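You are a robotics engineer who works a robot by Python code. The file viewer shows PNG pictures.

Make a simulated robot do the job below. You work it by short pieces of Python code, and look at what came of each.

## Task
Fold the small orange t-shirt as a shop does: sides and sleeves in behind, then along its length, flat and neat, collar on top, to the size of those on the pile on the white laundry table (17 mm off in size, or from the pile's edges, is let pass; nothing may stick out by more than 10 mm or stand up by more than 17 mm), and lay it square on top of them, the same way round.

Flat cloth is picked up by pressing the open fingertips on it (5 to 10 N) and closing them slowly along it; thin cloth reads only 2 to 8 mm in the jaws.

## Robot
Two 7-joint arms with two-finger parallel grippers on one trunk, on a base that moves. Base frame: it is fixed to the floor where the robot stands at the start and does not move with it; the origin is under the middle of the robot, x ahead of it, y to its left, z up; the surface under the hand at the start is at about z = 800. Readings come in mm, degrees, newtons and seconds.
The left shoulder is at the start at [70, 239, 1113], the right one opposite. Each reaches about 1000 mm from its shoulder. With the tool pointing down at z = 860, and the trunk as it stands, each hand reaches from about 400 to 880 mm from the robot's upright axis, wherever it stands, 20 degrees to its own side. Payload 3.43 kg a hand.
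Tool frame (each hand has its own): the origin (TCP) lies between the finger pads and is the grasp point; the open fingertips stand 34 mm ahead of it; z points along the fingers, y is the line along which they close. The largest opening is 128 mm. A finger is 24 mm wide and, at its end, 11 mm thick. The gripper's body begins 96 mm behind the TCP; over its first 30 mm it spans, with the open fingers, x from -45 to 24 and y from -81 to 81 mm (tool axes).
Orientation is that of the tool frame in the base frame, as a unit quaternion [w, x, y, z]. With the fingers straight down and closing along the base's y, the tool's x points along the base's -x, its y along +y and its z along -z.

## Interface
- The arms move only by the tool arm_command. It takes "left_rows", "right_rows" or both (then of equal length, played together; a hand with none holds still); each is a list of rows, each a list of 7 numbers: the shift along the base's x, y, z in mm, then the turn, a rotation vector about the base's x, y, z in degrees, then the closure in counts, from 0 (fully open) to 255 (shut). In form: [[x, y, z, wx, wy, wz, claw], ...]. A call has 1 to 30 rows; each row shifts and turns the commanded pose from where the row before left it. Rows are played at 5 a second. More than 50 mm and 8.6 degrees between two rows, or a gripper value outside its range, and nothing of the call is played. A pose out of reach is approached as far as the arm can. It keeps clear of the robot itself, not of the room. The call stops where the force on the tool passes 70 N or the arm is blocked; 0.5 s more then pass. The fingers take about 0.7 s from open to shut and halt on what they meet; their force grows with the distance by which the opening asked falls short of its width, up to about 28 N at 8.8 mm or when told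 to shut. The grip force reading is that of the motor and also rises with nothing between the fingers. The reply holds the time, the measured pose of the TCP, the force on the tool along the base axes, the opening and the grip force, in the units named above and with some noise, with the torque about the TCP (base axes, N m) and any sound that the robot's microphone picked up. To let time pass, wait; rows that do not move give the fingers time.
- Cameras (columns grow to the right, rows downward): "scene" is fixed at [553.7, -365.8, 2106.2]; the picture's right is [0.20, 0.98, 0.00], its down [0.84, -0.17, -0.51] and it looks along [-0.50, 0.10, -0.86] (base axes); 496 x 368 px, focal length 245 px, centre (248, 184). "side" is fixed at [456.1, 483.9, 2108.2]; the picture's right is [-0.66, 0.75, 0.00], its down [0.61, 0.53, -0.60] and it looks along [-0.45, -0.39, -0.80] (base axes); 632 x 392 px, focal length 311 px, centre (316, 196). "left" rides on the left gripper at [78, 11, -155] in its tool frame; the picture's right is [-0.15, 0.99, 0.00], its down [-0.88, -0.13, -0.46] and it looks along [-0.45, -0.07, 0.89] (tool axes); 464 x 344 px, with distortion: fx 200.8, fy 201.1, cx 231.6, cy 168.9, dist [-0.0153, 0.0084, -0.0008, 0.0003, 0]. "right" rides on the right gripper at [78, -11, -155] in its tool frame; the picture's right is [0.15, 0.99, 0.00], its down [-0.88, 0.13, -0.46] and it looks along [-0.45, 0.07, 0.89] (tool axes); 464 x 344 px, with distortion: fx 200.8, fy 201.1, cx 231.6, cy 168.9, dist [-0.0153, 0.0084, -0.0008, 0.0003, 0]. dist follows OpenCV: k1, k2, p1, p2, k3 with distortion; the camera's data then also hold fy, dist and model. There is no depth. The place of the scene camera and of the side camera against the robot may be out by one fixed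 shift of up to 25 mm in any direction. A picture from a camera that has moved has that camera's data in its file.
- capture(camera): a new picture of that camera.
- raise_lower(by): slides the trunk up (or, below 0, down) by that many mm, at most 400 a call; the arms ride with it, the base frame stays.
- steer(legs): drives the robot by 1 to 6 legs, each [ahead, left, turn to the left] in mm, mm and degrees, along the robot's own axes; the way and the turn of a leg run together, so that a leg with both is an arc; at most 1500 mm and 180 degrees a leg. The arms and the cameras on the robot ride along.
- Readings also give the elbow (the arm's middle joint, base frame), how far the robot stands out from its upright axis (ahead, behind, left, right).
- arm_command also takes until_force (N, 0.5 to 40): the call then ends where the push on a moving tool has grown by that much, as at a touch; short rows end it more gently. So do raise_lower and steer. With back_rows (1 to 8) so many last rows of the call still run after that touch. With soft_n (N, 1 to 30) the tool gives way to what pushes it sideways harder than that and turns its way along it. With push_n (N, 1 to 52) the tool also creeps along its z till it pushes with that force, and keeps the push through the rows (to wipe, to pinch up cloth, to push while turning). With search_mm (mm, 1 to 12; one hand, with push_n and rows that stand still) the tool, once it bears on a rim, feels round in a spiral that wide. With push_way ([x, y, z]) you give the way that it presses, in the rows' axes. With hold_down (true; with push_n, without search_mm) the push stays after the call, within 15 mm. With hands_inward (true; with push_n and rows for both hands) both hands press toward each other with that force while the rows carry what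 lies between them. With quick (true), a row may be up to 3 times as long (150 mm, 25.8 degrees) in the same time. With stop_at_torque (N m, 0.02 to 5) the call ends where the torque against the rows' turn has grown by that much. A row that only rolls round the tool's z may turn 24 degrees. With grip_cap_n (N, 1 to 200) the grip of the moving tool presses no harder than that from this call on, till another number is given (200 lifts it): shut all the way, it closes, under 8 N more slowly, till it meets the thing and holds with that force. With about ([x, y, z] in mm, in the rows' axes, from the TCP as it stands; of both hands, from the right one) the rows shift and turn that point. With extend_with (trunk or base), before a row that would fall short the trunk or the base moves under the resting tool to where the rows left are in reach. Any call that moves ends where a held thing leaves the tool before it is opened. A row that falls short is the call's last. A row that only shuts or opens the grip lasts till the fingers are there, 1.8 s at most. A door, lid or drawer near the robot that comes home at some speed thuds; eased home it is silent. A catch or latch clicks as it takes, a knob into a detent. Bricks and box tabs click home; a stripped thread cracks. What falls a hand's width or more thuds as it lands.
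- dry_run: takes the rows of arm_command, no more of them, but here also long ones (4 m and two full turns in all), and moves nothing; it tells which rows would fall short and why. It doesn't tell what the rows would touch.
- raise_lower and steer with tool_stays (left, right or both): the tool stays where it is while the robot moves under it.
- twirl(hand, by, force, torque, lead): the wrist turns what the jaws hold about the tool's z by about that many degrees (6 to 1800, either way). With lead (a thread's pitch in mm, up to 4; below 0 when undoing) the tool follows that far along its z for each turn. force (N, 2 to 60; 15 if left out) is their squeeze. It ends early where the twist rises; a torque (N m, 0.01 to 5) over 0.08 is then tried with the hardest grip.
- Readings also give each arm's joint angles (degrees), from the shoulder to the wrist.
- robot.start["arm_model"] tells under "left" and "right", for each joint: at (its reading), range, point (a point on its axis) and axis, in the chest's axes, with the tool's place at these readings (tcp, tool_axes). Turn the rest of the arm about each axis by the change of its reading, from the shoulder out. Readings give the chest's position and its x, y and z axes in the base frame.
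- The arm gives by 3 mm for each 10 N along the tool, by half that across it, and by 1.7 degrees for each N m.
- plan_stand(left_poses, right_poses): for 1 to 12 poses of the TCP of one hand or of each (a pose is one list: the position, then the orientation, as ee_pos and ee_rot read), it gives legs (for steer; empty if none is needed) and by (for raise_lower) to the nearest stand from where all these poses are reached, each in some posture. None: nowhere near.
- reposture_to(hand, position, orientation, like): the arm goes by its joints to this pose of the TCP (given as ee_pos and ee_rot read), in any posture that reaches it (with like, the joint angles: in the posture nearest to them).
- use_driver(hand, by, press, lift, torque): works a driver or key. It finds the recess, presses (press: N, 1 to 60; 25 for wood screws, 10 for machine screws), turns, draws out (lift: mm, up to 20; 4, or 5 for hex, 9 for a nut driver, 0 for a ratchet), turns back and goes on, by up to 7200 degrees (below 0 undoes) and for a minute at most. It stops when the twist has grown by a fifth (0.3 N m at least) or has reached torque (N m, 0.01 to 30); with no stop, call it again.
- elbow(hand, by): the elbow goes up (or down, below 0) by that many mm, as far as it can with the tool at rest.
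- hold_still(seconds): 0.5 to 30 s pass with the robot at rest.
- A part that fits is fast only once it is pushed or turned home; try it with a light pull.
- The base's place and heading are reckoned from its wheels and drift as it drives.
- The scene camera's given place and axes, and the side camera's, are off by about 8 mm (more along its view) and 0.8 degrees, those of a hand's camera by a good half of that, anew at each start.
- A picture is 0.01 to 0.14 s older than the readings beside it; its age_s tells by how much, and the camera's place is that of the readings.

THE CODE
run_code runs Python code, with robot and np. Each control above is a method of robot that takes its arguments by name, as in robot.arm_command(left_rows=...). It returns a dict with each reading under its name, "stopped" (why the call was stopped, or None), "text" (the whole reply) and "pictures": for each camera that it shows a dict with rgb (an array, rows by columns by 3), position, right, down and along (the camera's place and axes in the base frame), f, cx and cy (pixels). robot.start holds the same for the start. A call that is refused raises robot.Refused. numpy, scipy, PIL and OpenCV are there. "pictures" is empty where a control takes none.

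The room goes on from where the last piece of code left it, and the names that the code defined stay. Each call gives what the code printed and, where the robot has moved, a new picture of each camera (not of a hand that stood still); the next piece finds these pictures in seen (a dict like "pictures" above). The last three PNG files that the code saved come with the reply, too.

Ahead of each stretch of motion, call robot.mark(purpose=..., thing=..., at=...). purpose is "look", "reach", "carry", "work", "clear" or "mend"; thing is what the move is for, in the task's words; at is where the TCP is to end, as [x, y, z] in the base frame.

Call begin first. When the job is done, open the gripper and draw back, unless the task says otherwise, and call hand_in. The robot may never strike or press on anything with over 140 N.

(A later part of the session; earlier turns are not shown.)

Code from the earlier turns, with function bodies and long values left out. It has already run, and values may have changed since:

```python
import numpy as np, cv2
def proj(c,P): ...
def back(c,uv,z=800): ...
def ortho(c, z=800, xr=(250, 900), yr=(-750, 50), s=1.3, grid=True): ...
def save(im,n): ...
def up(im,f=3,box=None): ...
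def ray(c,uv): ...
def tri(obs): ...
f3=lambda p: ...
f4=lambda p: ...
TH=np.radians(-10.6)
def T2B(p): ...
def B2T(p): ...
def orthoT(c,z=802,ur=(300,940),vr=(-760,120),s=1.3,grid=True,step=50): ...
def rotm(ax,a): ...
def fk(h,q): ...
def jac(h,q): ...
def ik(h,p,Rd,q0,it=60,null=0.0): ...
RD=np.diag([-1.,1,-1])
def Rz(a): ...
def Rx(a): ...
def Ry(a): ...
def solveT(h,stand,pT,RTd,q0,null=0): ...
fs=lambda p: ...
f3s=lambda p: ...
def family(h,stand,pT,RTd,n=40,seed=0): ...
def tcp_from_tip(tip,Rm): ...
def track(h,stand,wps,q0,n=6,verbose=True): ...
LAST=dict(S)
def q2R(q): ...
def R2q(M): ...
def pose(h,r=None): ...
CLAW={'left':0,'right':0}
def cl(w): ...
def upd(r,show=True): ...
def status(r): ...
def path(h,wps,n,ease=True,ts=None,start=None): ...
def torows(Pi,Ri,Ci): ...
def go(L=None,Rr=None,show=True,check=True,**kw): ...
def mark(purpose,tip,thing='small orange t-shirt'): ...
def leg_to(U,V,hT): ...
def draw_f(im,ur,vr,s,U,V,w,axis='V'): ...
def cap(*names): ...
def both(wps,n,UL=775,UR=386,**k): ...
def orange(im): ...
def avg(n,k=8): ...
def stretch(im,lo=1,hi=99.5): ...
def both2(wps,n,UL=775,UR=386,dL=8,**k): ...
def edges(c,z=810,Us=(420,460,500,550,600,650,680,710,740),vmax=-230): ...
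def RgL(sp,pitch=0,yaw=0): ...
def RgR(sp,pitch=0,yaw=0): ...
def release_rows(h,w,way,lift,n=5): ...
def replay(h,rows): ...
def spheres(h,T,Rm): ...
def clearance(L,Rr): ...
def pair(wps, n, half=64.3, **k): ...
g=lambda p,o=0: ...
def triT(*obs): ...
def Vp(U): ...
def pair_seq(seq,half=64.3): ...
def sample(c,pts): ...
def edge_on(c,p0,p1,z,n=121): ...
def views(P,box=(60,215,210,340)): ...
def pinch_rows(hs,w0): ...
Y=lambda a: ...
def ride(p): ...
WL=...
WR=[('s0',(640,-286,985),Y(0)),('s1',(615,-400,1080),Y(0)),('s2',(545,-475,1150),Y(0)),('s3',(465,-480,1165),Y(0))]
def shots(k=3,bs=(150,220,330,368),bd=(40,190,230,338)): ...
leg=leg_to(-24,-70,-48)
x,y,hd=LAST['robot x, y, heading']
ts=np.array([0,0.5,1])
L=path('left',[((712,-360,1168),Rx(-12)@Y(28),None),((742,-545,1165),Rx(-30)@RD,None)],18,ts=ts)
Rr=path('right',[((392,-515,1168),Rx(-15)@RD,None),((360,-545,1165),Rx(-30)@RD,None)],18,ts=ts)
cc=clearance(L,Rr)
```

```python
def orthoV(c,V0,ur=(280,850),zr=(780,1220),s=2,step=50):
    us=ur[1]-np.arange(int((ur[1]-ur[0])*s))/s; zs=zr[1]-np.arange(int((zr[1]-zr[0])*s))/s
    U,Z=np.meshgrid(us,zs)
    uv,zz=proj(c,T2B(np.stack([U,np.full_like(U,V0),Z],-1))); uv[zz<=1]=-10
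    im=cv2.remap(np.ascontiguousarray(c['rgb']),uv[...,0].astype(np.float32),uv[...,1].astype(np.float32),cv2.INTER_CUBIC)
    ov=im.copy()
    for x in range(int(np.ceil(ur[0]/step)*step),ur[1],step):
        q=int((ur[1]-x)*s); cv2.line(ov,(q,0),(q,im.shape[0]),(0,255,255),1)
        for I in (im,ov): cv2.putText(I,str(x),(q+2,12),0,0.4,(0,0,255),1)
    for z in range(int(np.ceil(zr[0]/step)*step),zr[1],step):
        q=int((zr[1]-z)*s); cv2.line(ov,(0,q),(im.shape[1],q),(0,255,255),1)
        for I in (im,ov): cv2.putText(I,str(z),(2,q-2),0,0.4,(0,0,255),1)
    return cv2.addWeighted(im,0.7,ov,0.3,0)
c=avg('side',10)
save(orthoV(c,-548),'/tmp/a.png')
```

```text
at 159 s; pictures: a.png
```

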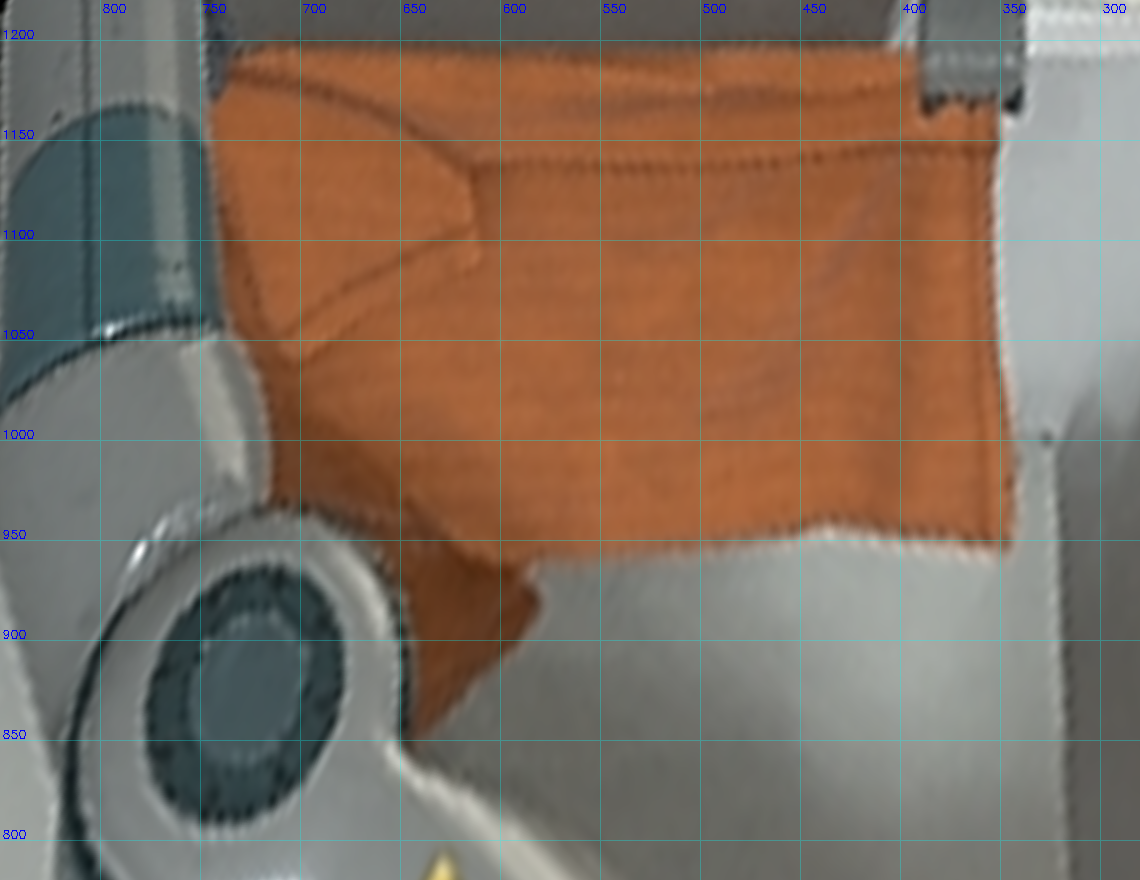

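```python
UL1,UR1=741,359
wps=[(-590,1160,-37),(-598,1146,-38),(-555,1110,-35),(-400,972,-26),(-208,816,-12)]
ts=np.array([0,0.13,0.2,0.31,0.6,1])
L,Rr=both(wps,29,UL=UL1,UR=UR1,ts=ts)
print(np.abs(np.array(L)[:,:6]).max(0).round(1))
mark('mend',(UL1,-208,816))
r=go(L,Rr)
if r: P=shots(bs=(130,240,330,368),bd=(30,200,230,328))
```

```text
[ 4.8 25.5 23.6  1.5  0.3  0. ]
t 165.6 stopped: None | base [-36.1, -62.2, -59.2] chest z 1173.7
  l tip [ 740.6 -207.4  815.9] rot [-11.8   0.3  -0. ] F [-0.9 -0.1  0.8] w 4.1 gf 26.4 elb [ 614.  157. 1150.] q [83, 69, -95, 94, -90, 68, -108]
  r tip [ 358.9 -207.9  815.8] rot [-12.2   0.   -0. ] F [ 1.2 -1.8  0.6] w 4.3 gf 26.7 elb [ 238. -443. 1204.] q [96, -22, -108, 102, -92, 80, -105]
   ["left joints allow a turn about the tool's z of: [60.0, -280.0]", "right joints allow a turn about the tool's z of: [280.0, -60.0]"]
at 166 s; pictures: scene, right, left, side, a.png, b.png
```

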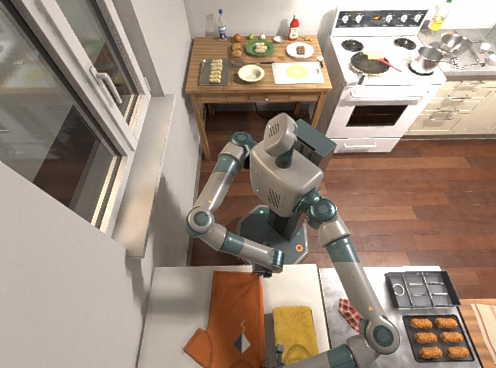

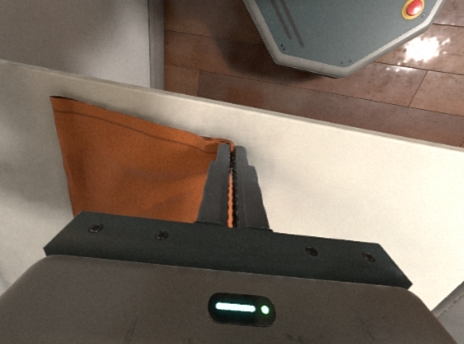

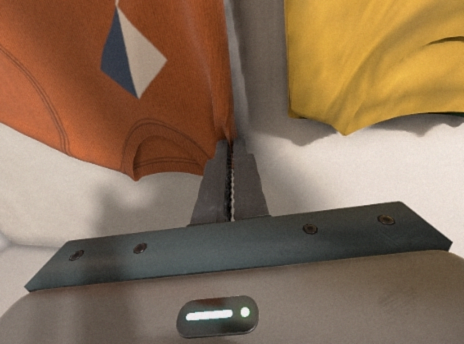

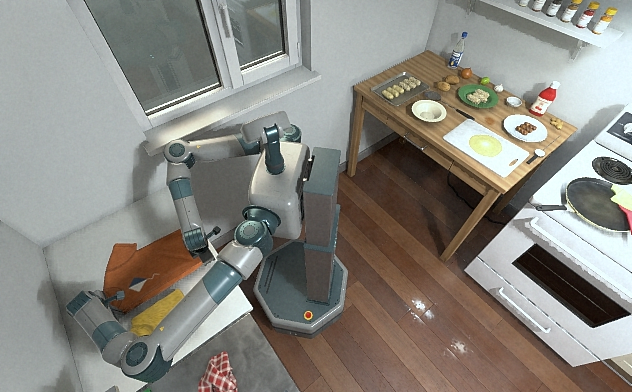

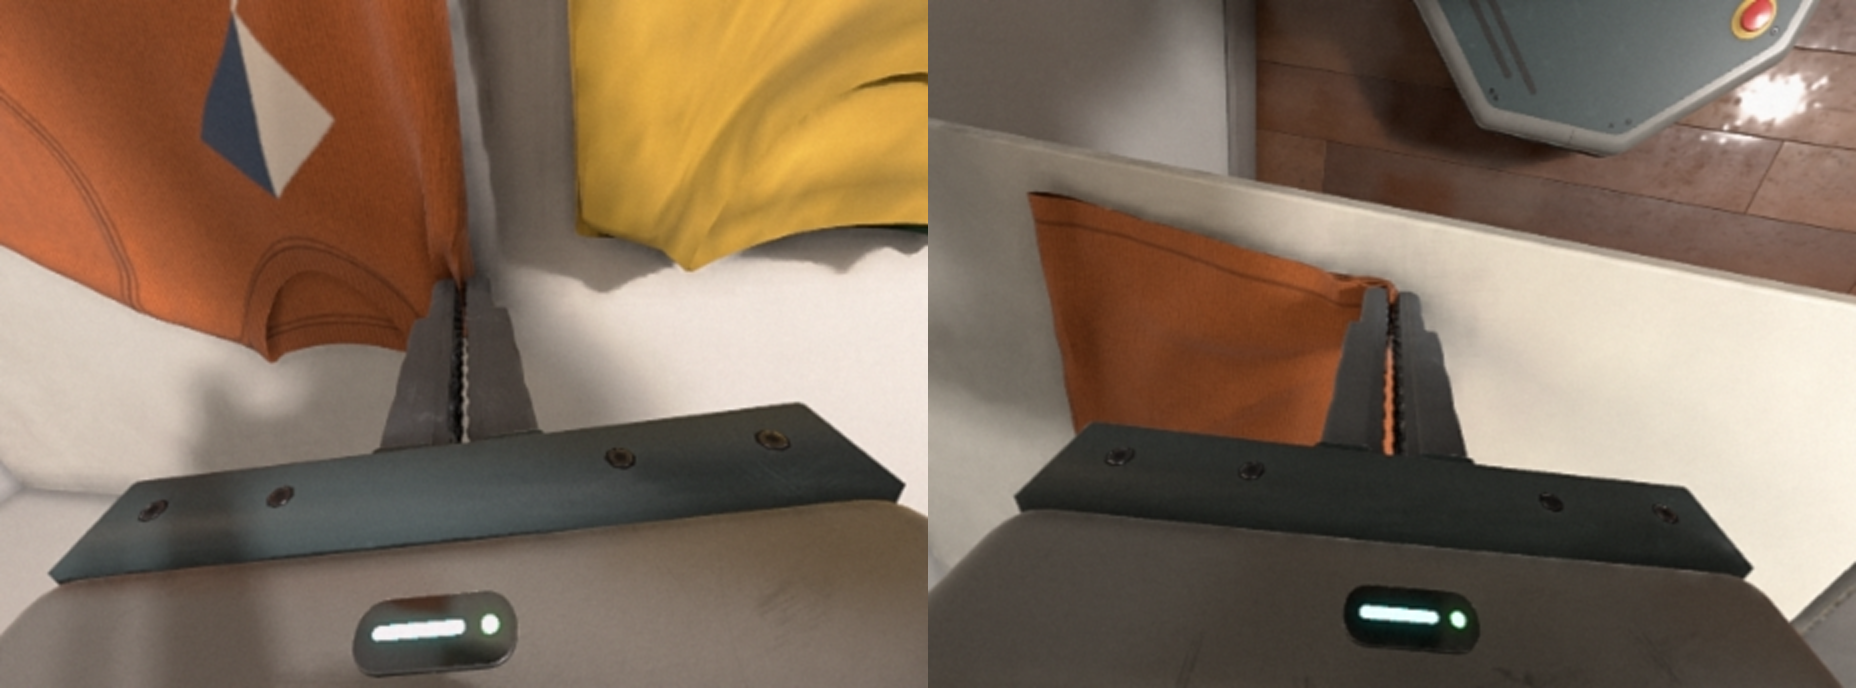

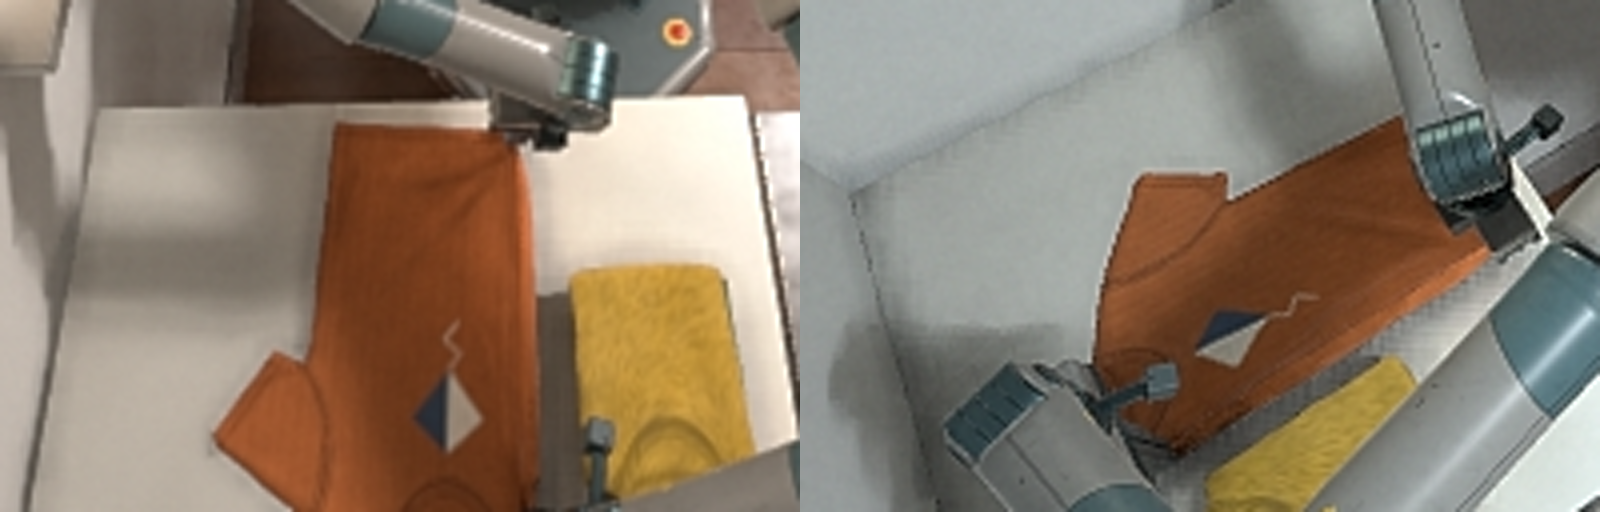

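```python
P={n:avg(n,8) for n in ('left','right','scene')}
kw=dict(z=805,ur=(310,820),vr=(-580,-120),s=1.35,step=25)
save(np.hstack([orthoT(P[n],**kw) for n in ('left','right','scene')]),'/tmp/a.png')
save(orthoT(P['left'],z=805,ur=(600,800),vr=(-480,-130),s=4,step=25),'/tmp/b.png')
save(orthoT(P['right'],z=805,ur=(310,480),vr=(-480,-130),s=4,step=25),'/tmp/c.png')
```

```text
at 166 s; pictures: a.png, b.png, c.png
```

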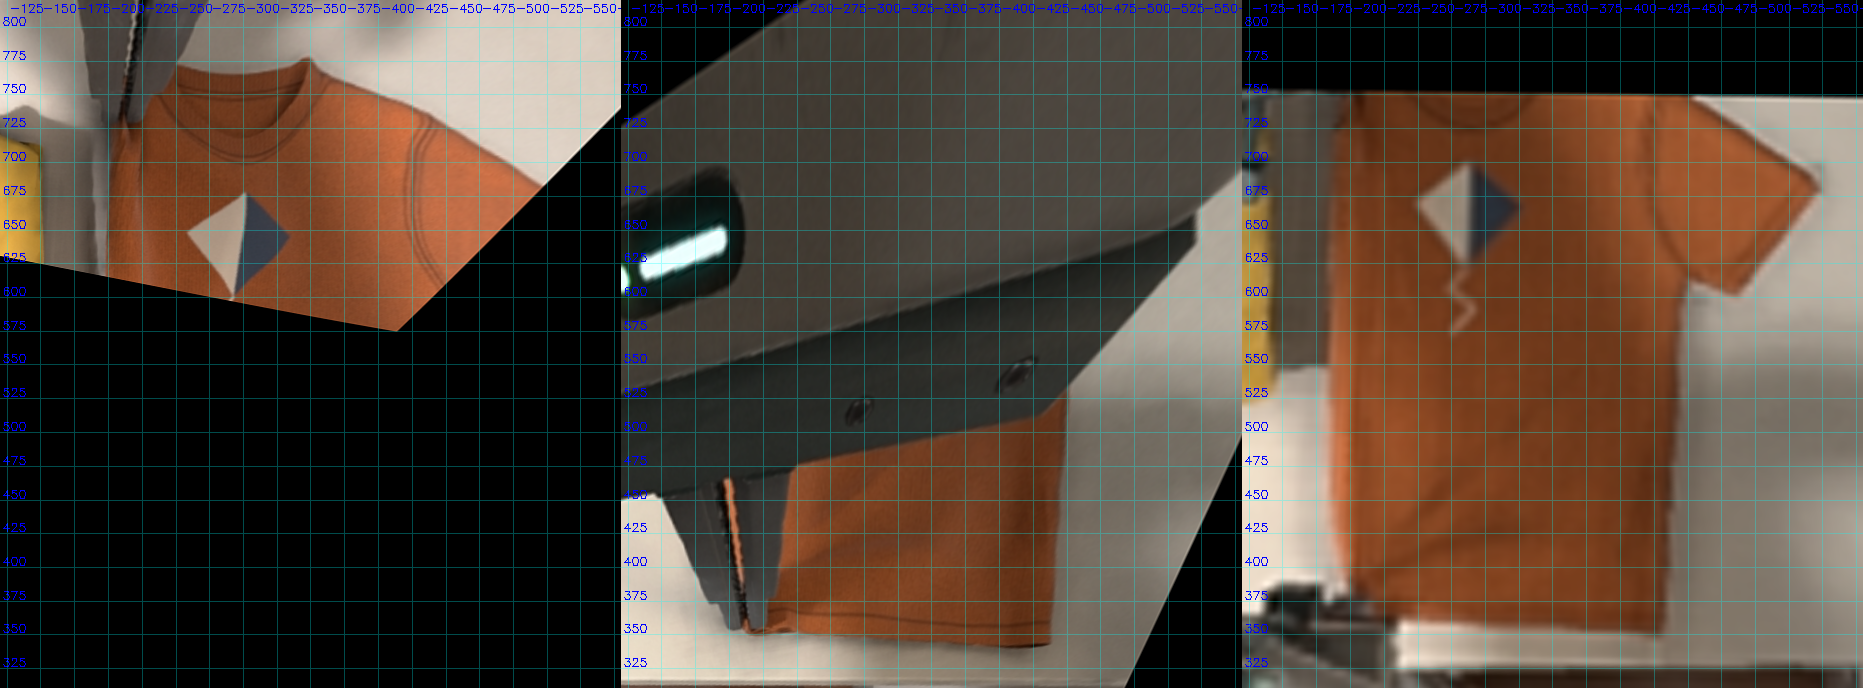

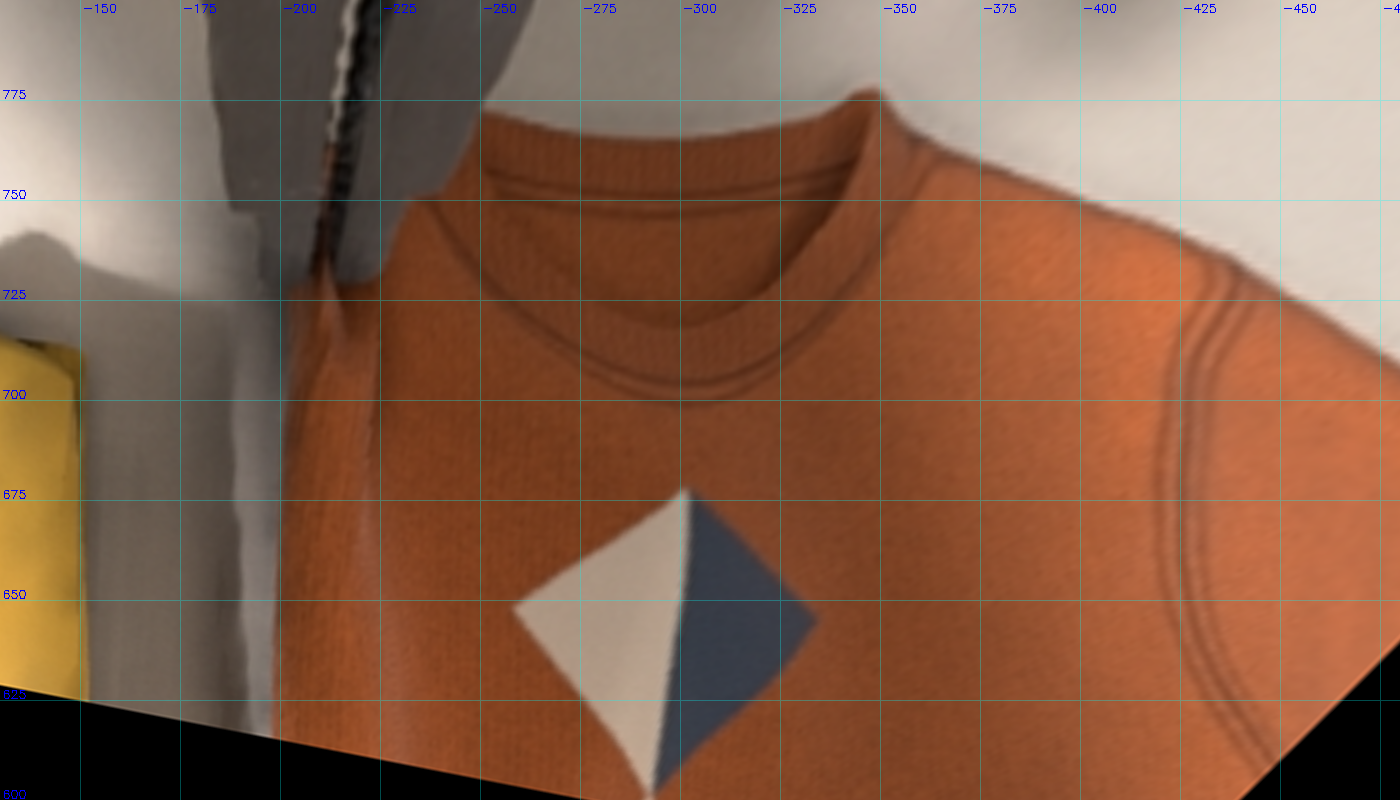

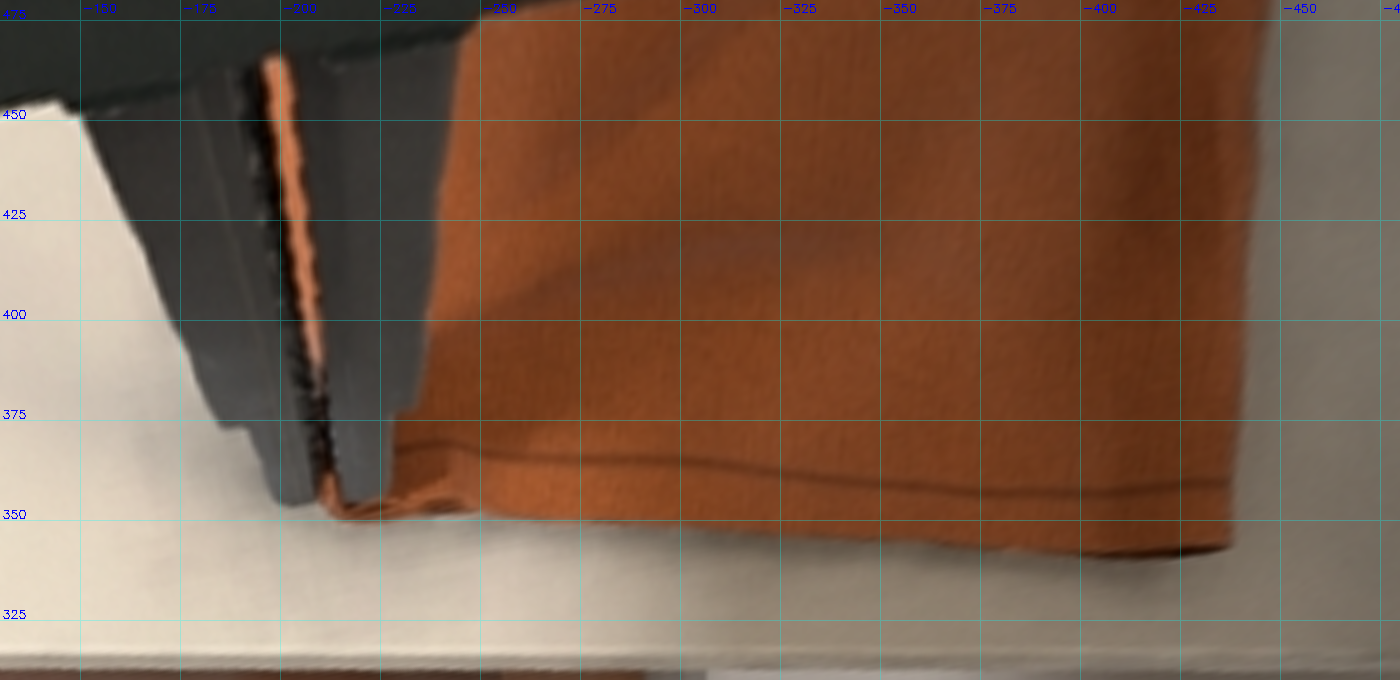

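```python
def with_release(h,w_rel,wps,n,dwell=2,**k):
    c0=CLAW[h]; CLAW[h]=int(cl(w_rel))
    rows=[[0,0,0,0,0,0,CLAW[h]] for _ in range(dwell)]+path(h,wps,n,**k)
    CLAW[h]=c0; return rows
yw=-3.9; c48=int(cl(48))
tL=(739,-389.5,828); tR=(356,-363.5,828)
ts=np.array([0,0.28,0.62,1])
L=with_release('left',18,[((741,-203,850),Rx(-10)@RD,int(cl(22))),((740,-295,862),Rx(-4)@Y(-2),c48),(tL,Y(yw),c48)],13,ts=ts)
Rr=with_release('right',18,[((359,-204,850),Rx(-10)@RD,int(cl(22))),((357,-283,862),Rx(-4)@Y(-2),c48),(tR,Y(yw),c48)],13,ts=ts)
mark('reach',tL)
r=go(L,Rr)
if r:
    P={n:avg(n,8) for n in ('left','right','scene')}
    kw=dict(z=805,ur=(310,820),vr=(-580,-120),s=1.35,step=25)
    save(np.hstack([orthoT(P[n],**kw) for n in ('left','right','scene')]),'/tmp/a.png')
    save(orthoT(P['left'],z=804,ur=(600,800),vr=(-520,-170),s=4,step=25),'/tmp/b.png')
    save(orthoT(P['right'],z=804,ur=(310,480),vr=(-500,-150),s=4,step=25),'/tmp/c.png')
```

```text
t 169.5 stopped: None | base [-36.1, -62.2, -59.2] chest z 1172.9
  l tip [ 739.7 -389.6  827.6] rot [-0.1 -0.2 -4. ] F [-0.3  0.7 -0.1] w 47.8 gf 0.1 elb [ 616.  -74. 1153.] q [88, 38, -98, 64, -88, 81, -109]
  r tip [ 355.9 -363.   827.6] rot [-0.1 -0.  -3.8] F [ 0.1 -1.  -0.1] w 48.3 gf 0.0 elb [ 129. -598. 1191.] q [94, 4, -105, 105, -91, 74, -123]
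   ["left joints allow a turn about the tool's z of: [60.0, -280.0]", "right joints allow a turn about the tool's z of: [290.0, -40.0]"]
at 170 s; pictures: scene, right, left, side, a.png, b.png, c.png
```

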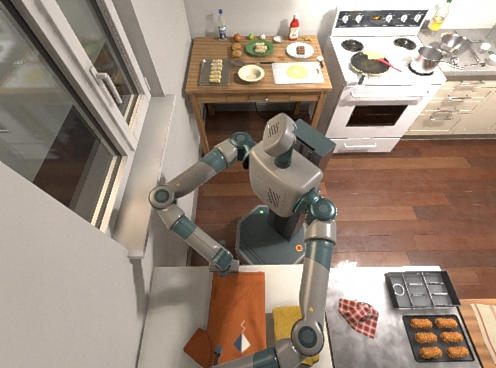

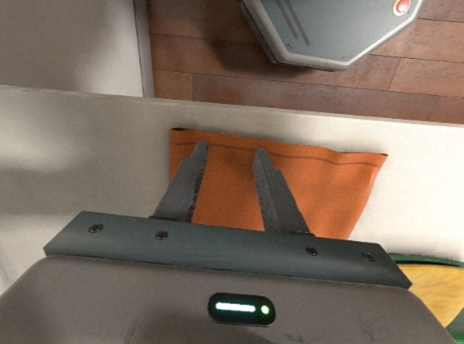

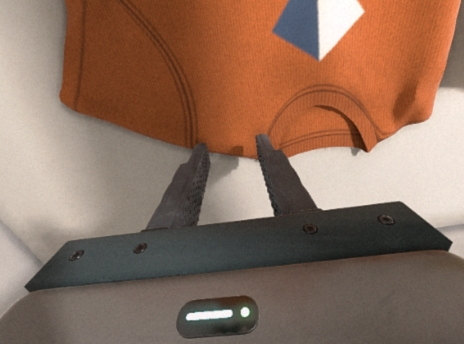

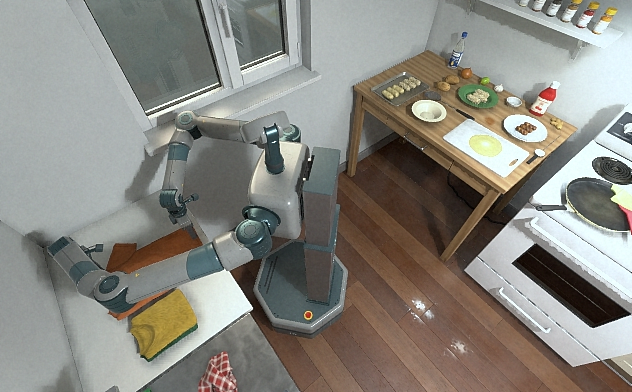

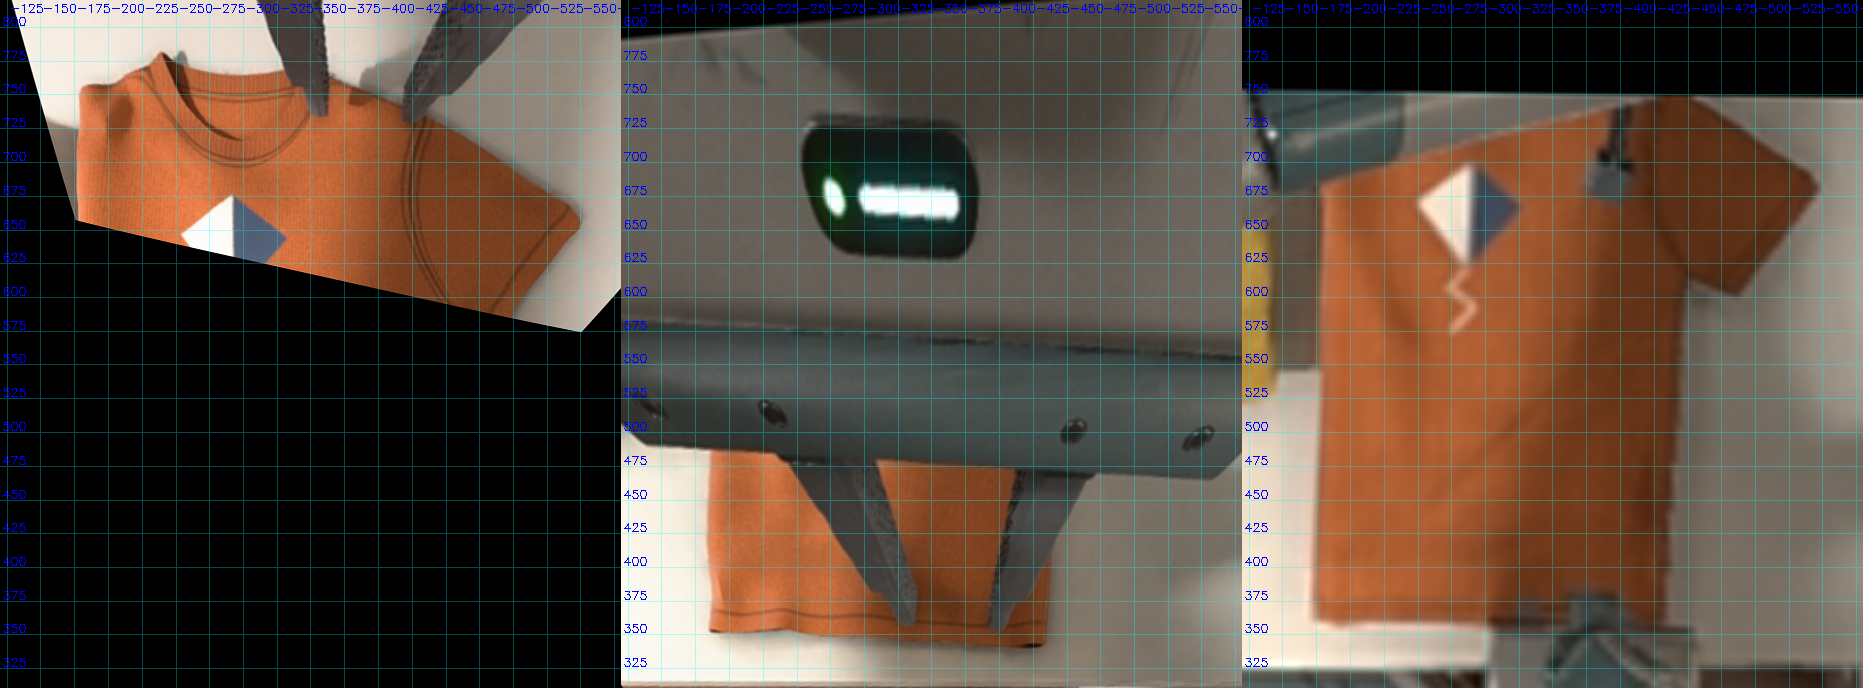

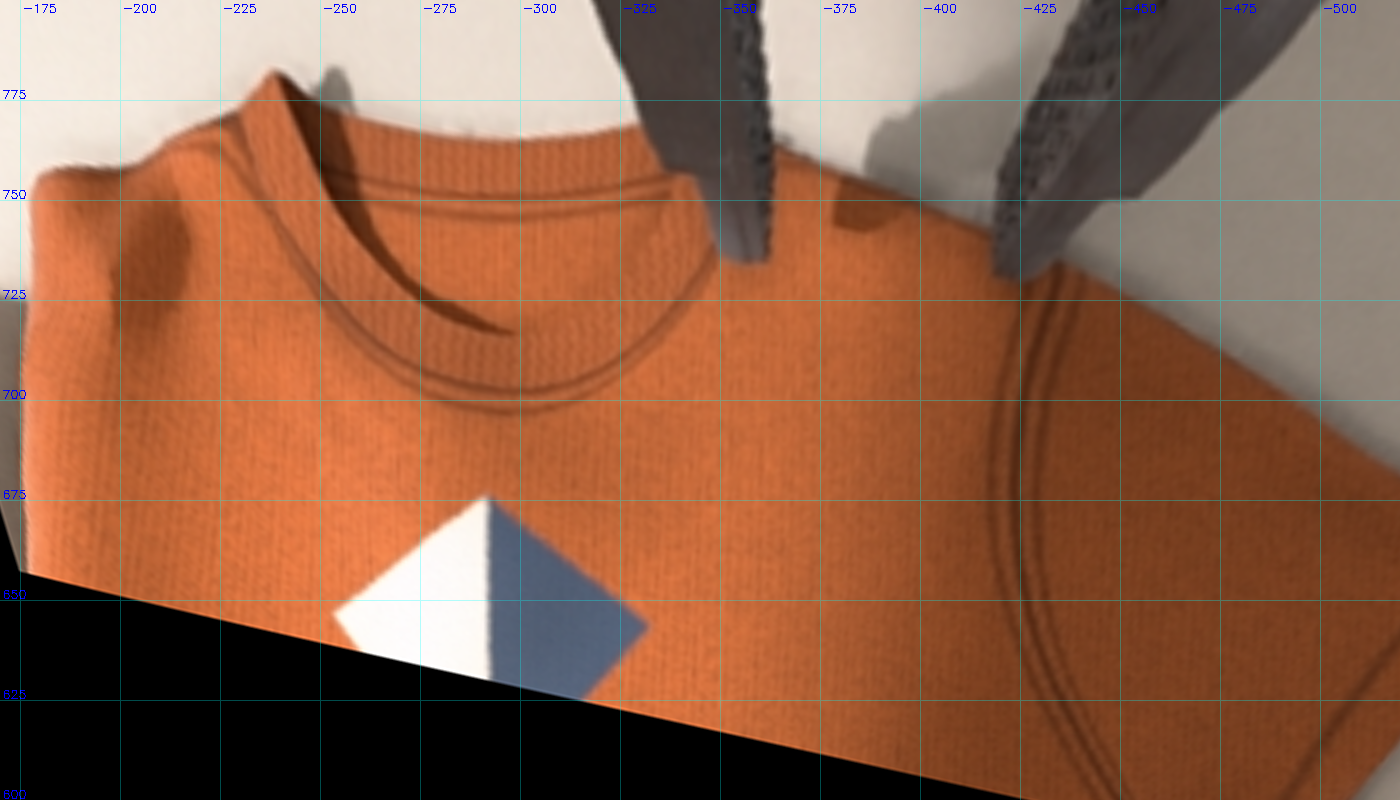

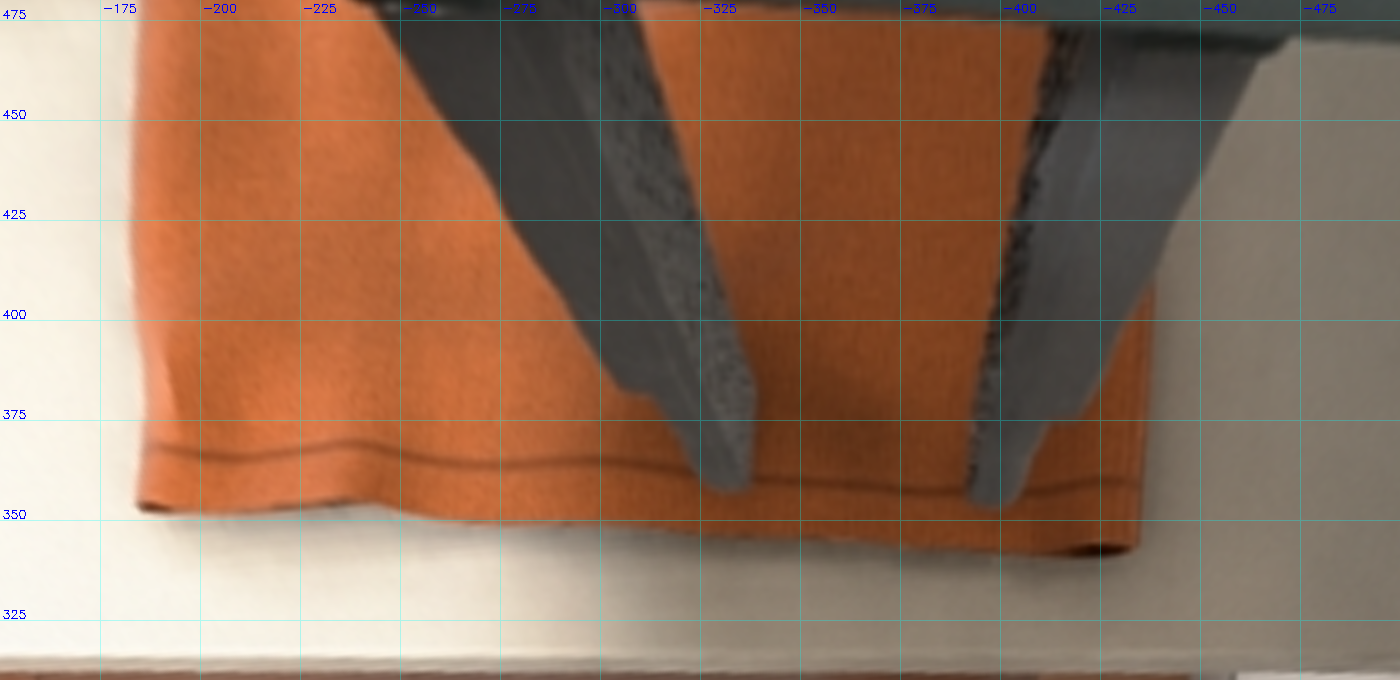

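```python
L=path('left',[((739,-388.5,812),None,None),((739,-388.5,797),None,None)],8,ease=False)
Rr=path('right',[((356,-360.5,812),None,None),((356,-360.5,797),None,None)],8,ease=False)
mark('reach',(739,-388.5,802))
r=go(L,Rr,until_force=4.5)
z=max(pose('left')[0][2],pose('right')[0][2])
if 799<z<809:
    rows=pinch_rows('left',48)
    for x in rows[:3]: x[6]=CLAW['left']
    mark('work',(739,-388.5,802))
    r=go(rows,rows,check=False,push_n=7,push_way=[0,0,-1],grip_cap_n=24)
    CLAW['left']=CLAW['right']=255
P=shots(bs=(130,240,330,368),bd=(30,200,230,328))
```

```text
t 171.9 stopped: stopped in row 8 (right hand): the force on the tool changed by as much as was asked; the commanded pose now lies on the row's line, as far along as the tool got | base [-36.1, -62.2, -59.2] chest z 1170.4
  l tip [ 739.3 -389.2  803.5] rot [-0.1 -0.2 -4. ] F [-0.4  0.1  2.4] w 47.8 gf 0.1 elb [ 615.  -76. 1139.] q [86, 38, -98, 63, -89, 79, -109]
  r tip [ 356.6 -360.6  802.9] rot [-0.1 -0.  -3.8] F [-0.5 -0.4  2.1] w 48.3 gf 0.0 elb [ 134. -595. 1177.] q [92, 3, -108, 104, -93, 73, -123]
   ["left joints allow a turn about the tool's z of: [60.0, -280.0]", "right joints allow a turn about the tool's z of: [300.0, -40.0]", "stopped in row 8 (right hand): the force on the tool changed by as much as was asked; the commanded pose now lies on the row's line, as far along as the tool got"]
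t 175.1 stopped: None | base [-36.1, -62.2, -59.2] chest z 1170.6
  l tip [ 739.  -389.3  803.1] rot [-0.1 -0.2 -4. ] F [-0.7  0.9  7.7] w 3.8 gf 28.2 elb [ 614.  -77. 1138.] q [86, 37, -98, 63, -89, 79, -110]
  r tip [ 356.6 -360.4  802.3] rot [ 0.1  0.1 -3.9] F [-1.1 -0.8  7. ] w 3.5 gf 27.6 elb [ 134. -595. 1175.] q [92, 3, -107, 104, -92, 73, -123]
   ["left joints allow a turn about the tool's z of: [60.0, -280.0]", "right joints allow a turn about the tool's z of: [300.0, -40.0]"]
at 175 s; pictures: scene, right, left, side, a.png, b.png
```

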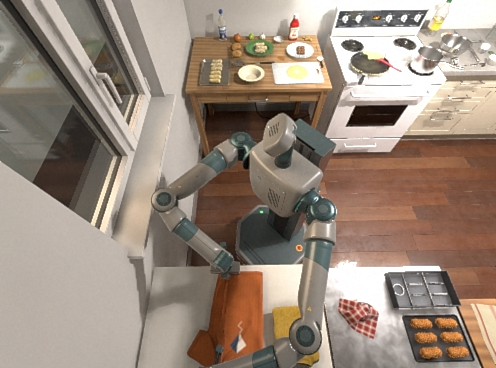

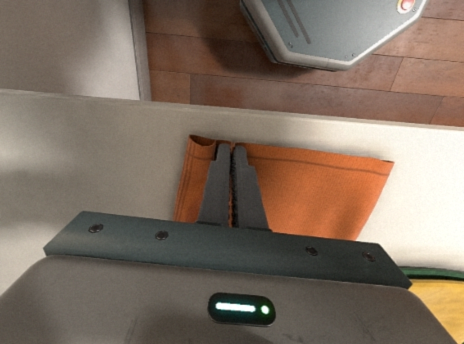

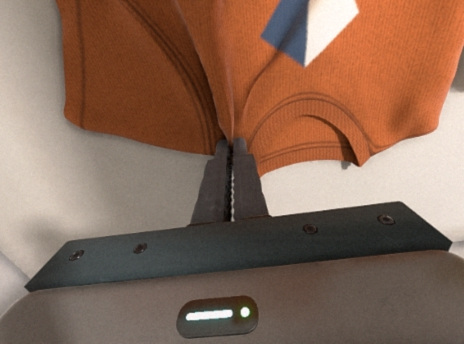

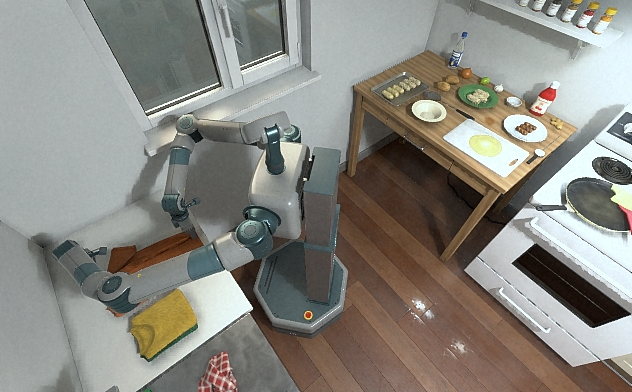

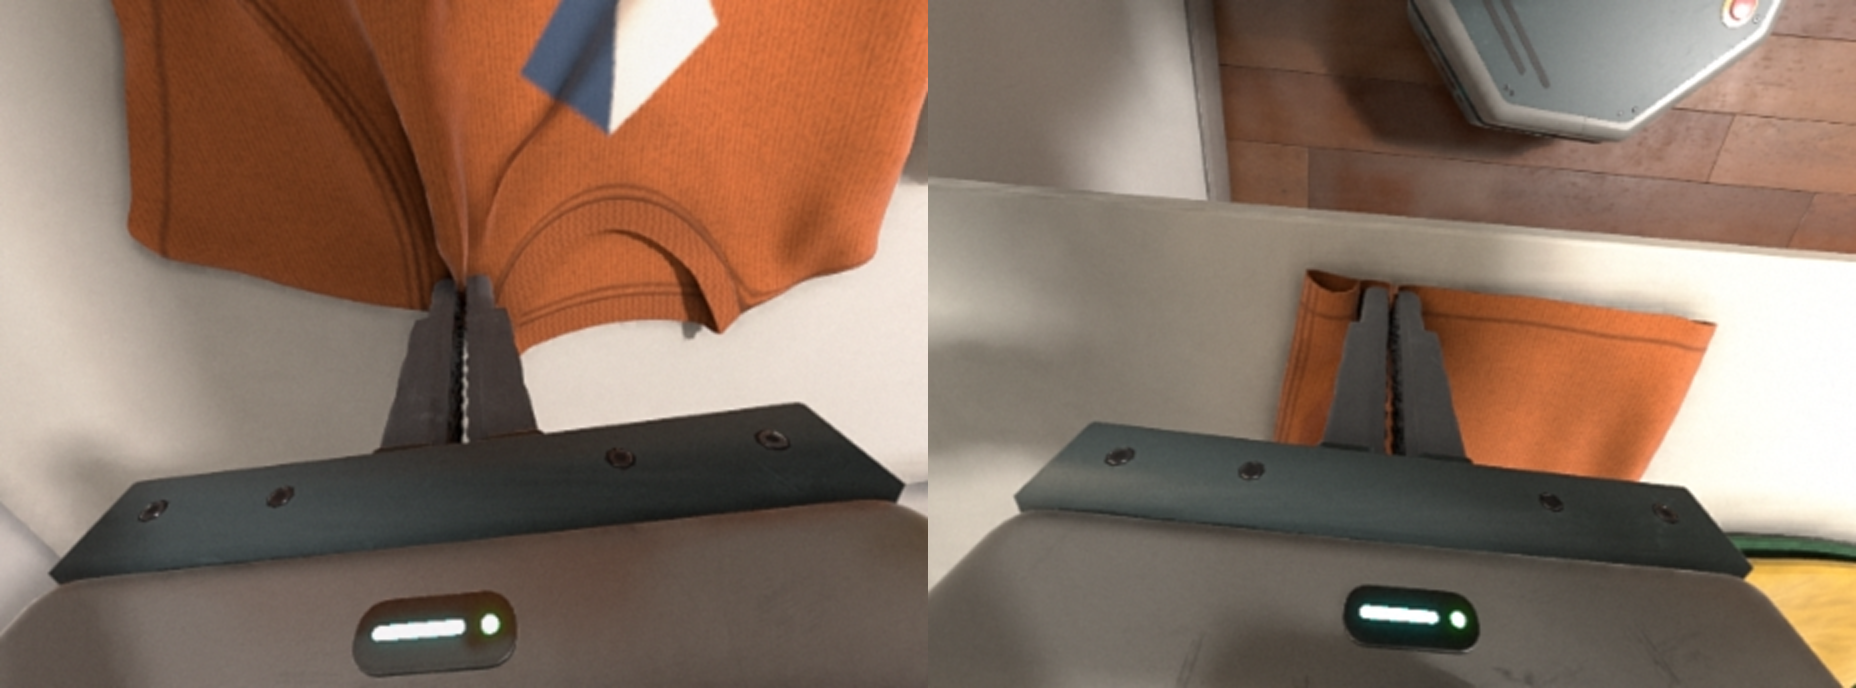

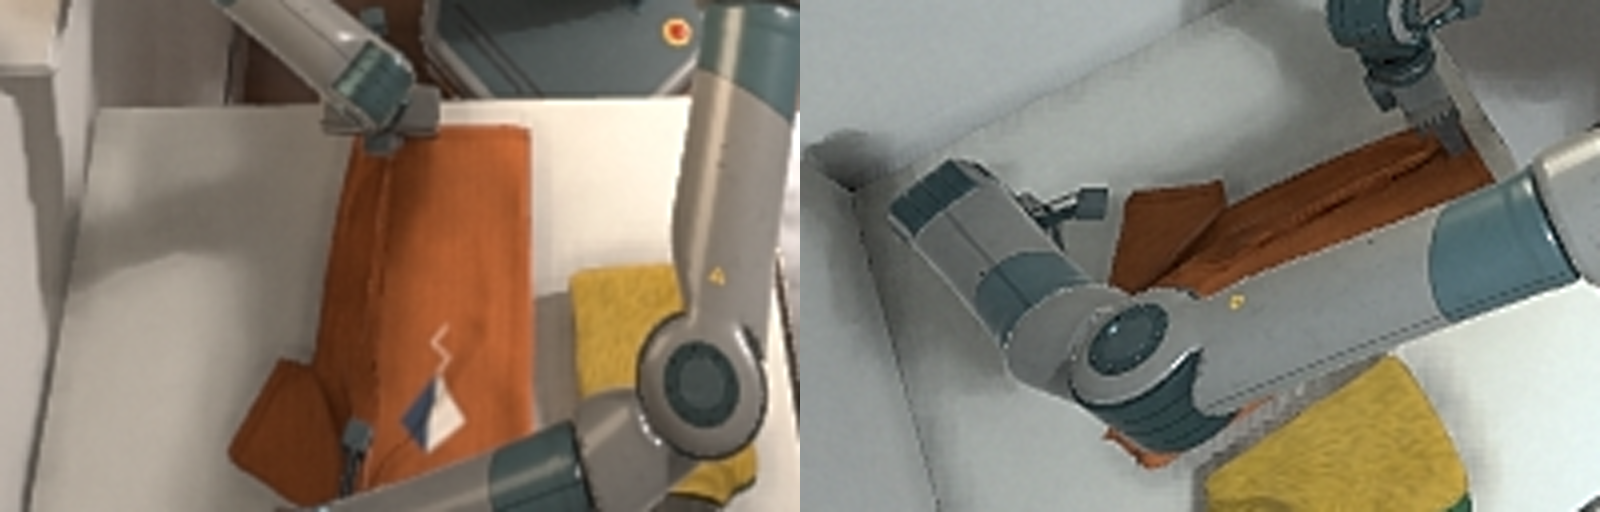

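```python
UL2,UR2=742.5,356
ts=np.array([0,0.3,0.7,1])
L=path('left',[((741,-385,905),Rx(-4)@Y(-2),None),((742.5,-410,1060),Rx(-14)@RD,None),((UL2,-448,1158),Rx(-22)@RD,None)],18,ts=ts)
Rr=path('right',[((356,-372,905),Rx(-4)@Y(-2),None),((356,-408,1060),Rx(-14)@RD,None),((UR2,-448,1158),Rx(-22)@RD,None)],18,ts=ts)
mark('work',(UL2,-448,1158))
r=go(L,Rr)
if r:
    P=shots(bs=(130,220,330,368),bd=(30,170,230,318))
    save(orthoV(avg('side',8),-450),'/tmp/c.png')
```

```text
t 179.5 stopped: None | base [-36.1, -62.2, -59.2] chest z 1171.1
  l tip [ 743.  -447.2 1154.1] rot [-22.1   0.   -0. ] F [-1.4  0.2 -0.5] w 3.5 gf 28.3 elb [ 605.  -58. 1284.] q [108, 38, -85, 59, -79, 90, -108]
  r tip [ 356.6 -448.2 1154.5] rot [-22.1  -0.2  -0. ] F [ 0.4 -2.  -0.2] w 3.5 gf 28.0 elb [  79. -547. 1410.] q [124, 4, -93, 96, -73, 101, -140]
   ["left joints allow a turn about the tool's z of: [60.0, -280.0]", "right joints allow a turn about the tool's z of: [330.0, -30.0]"]
at 180 s; pictures: scene, right, left, side, a.png, b.png, c.png
```

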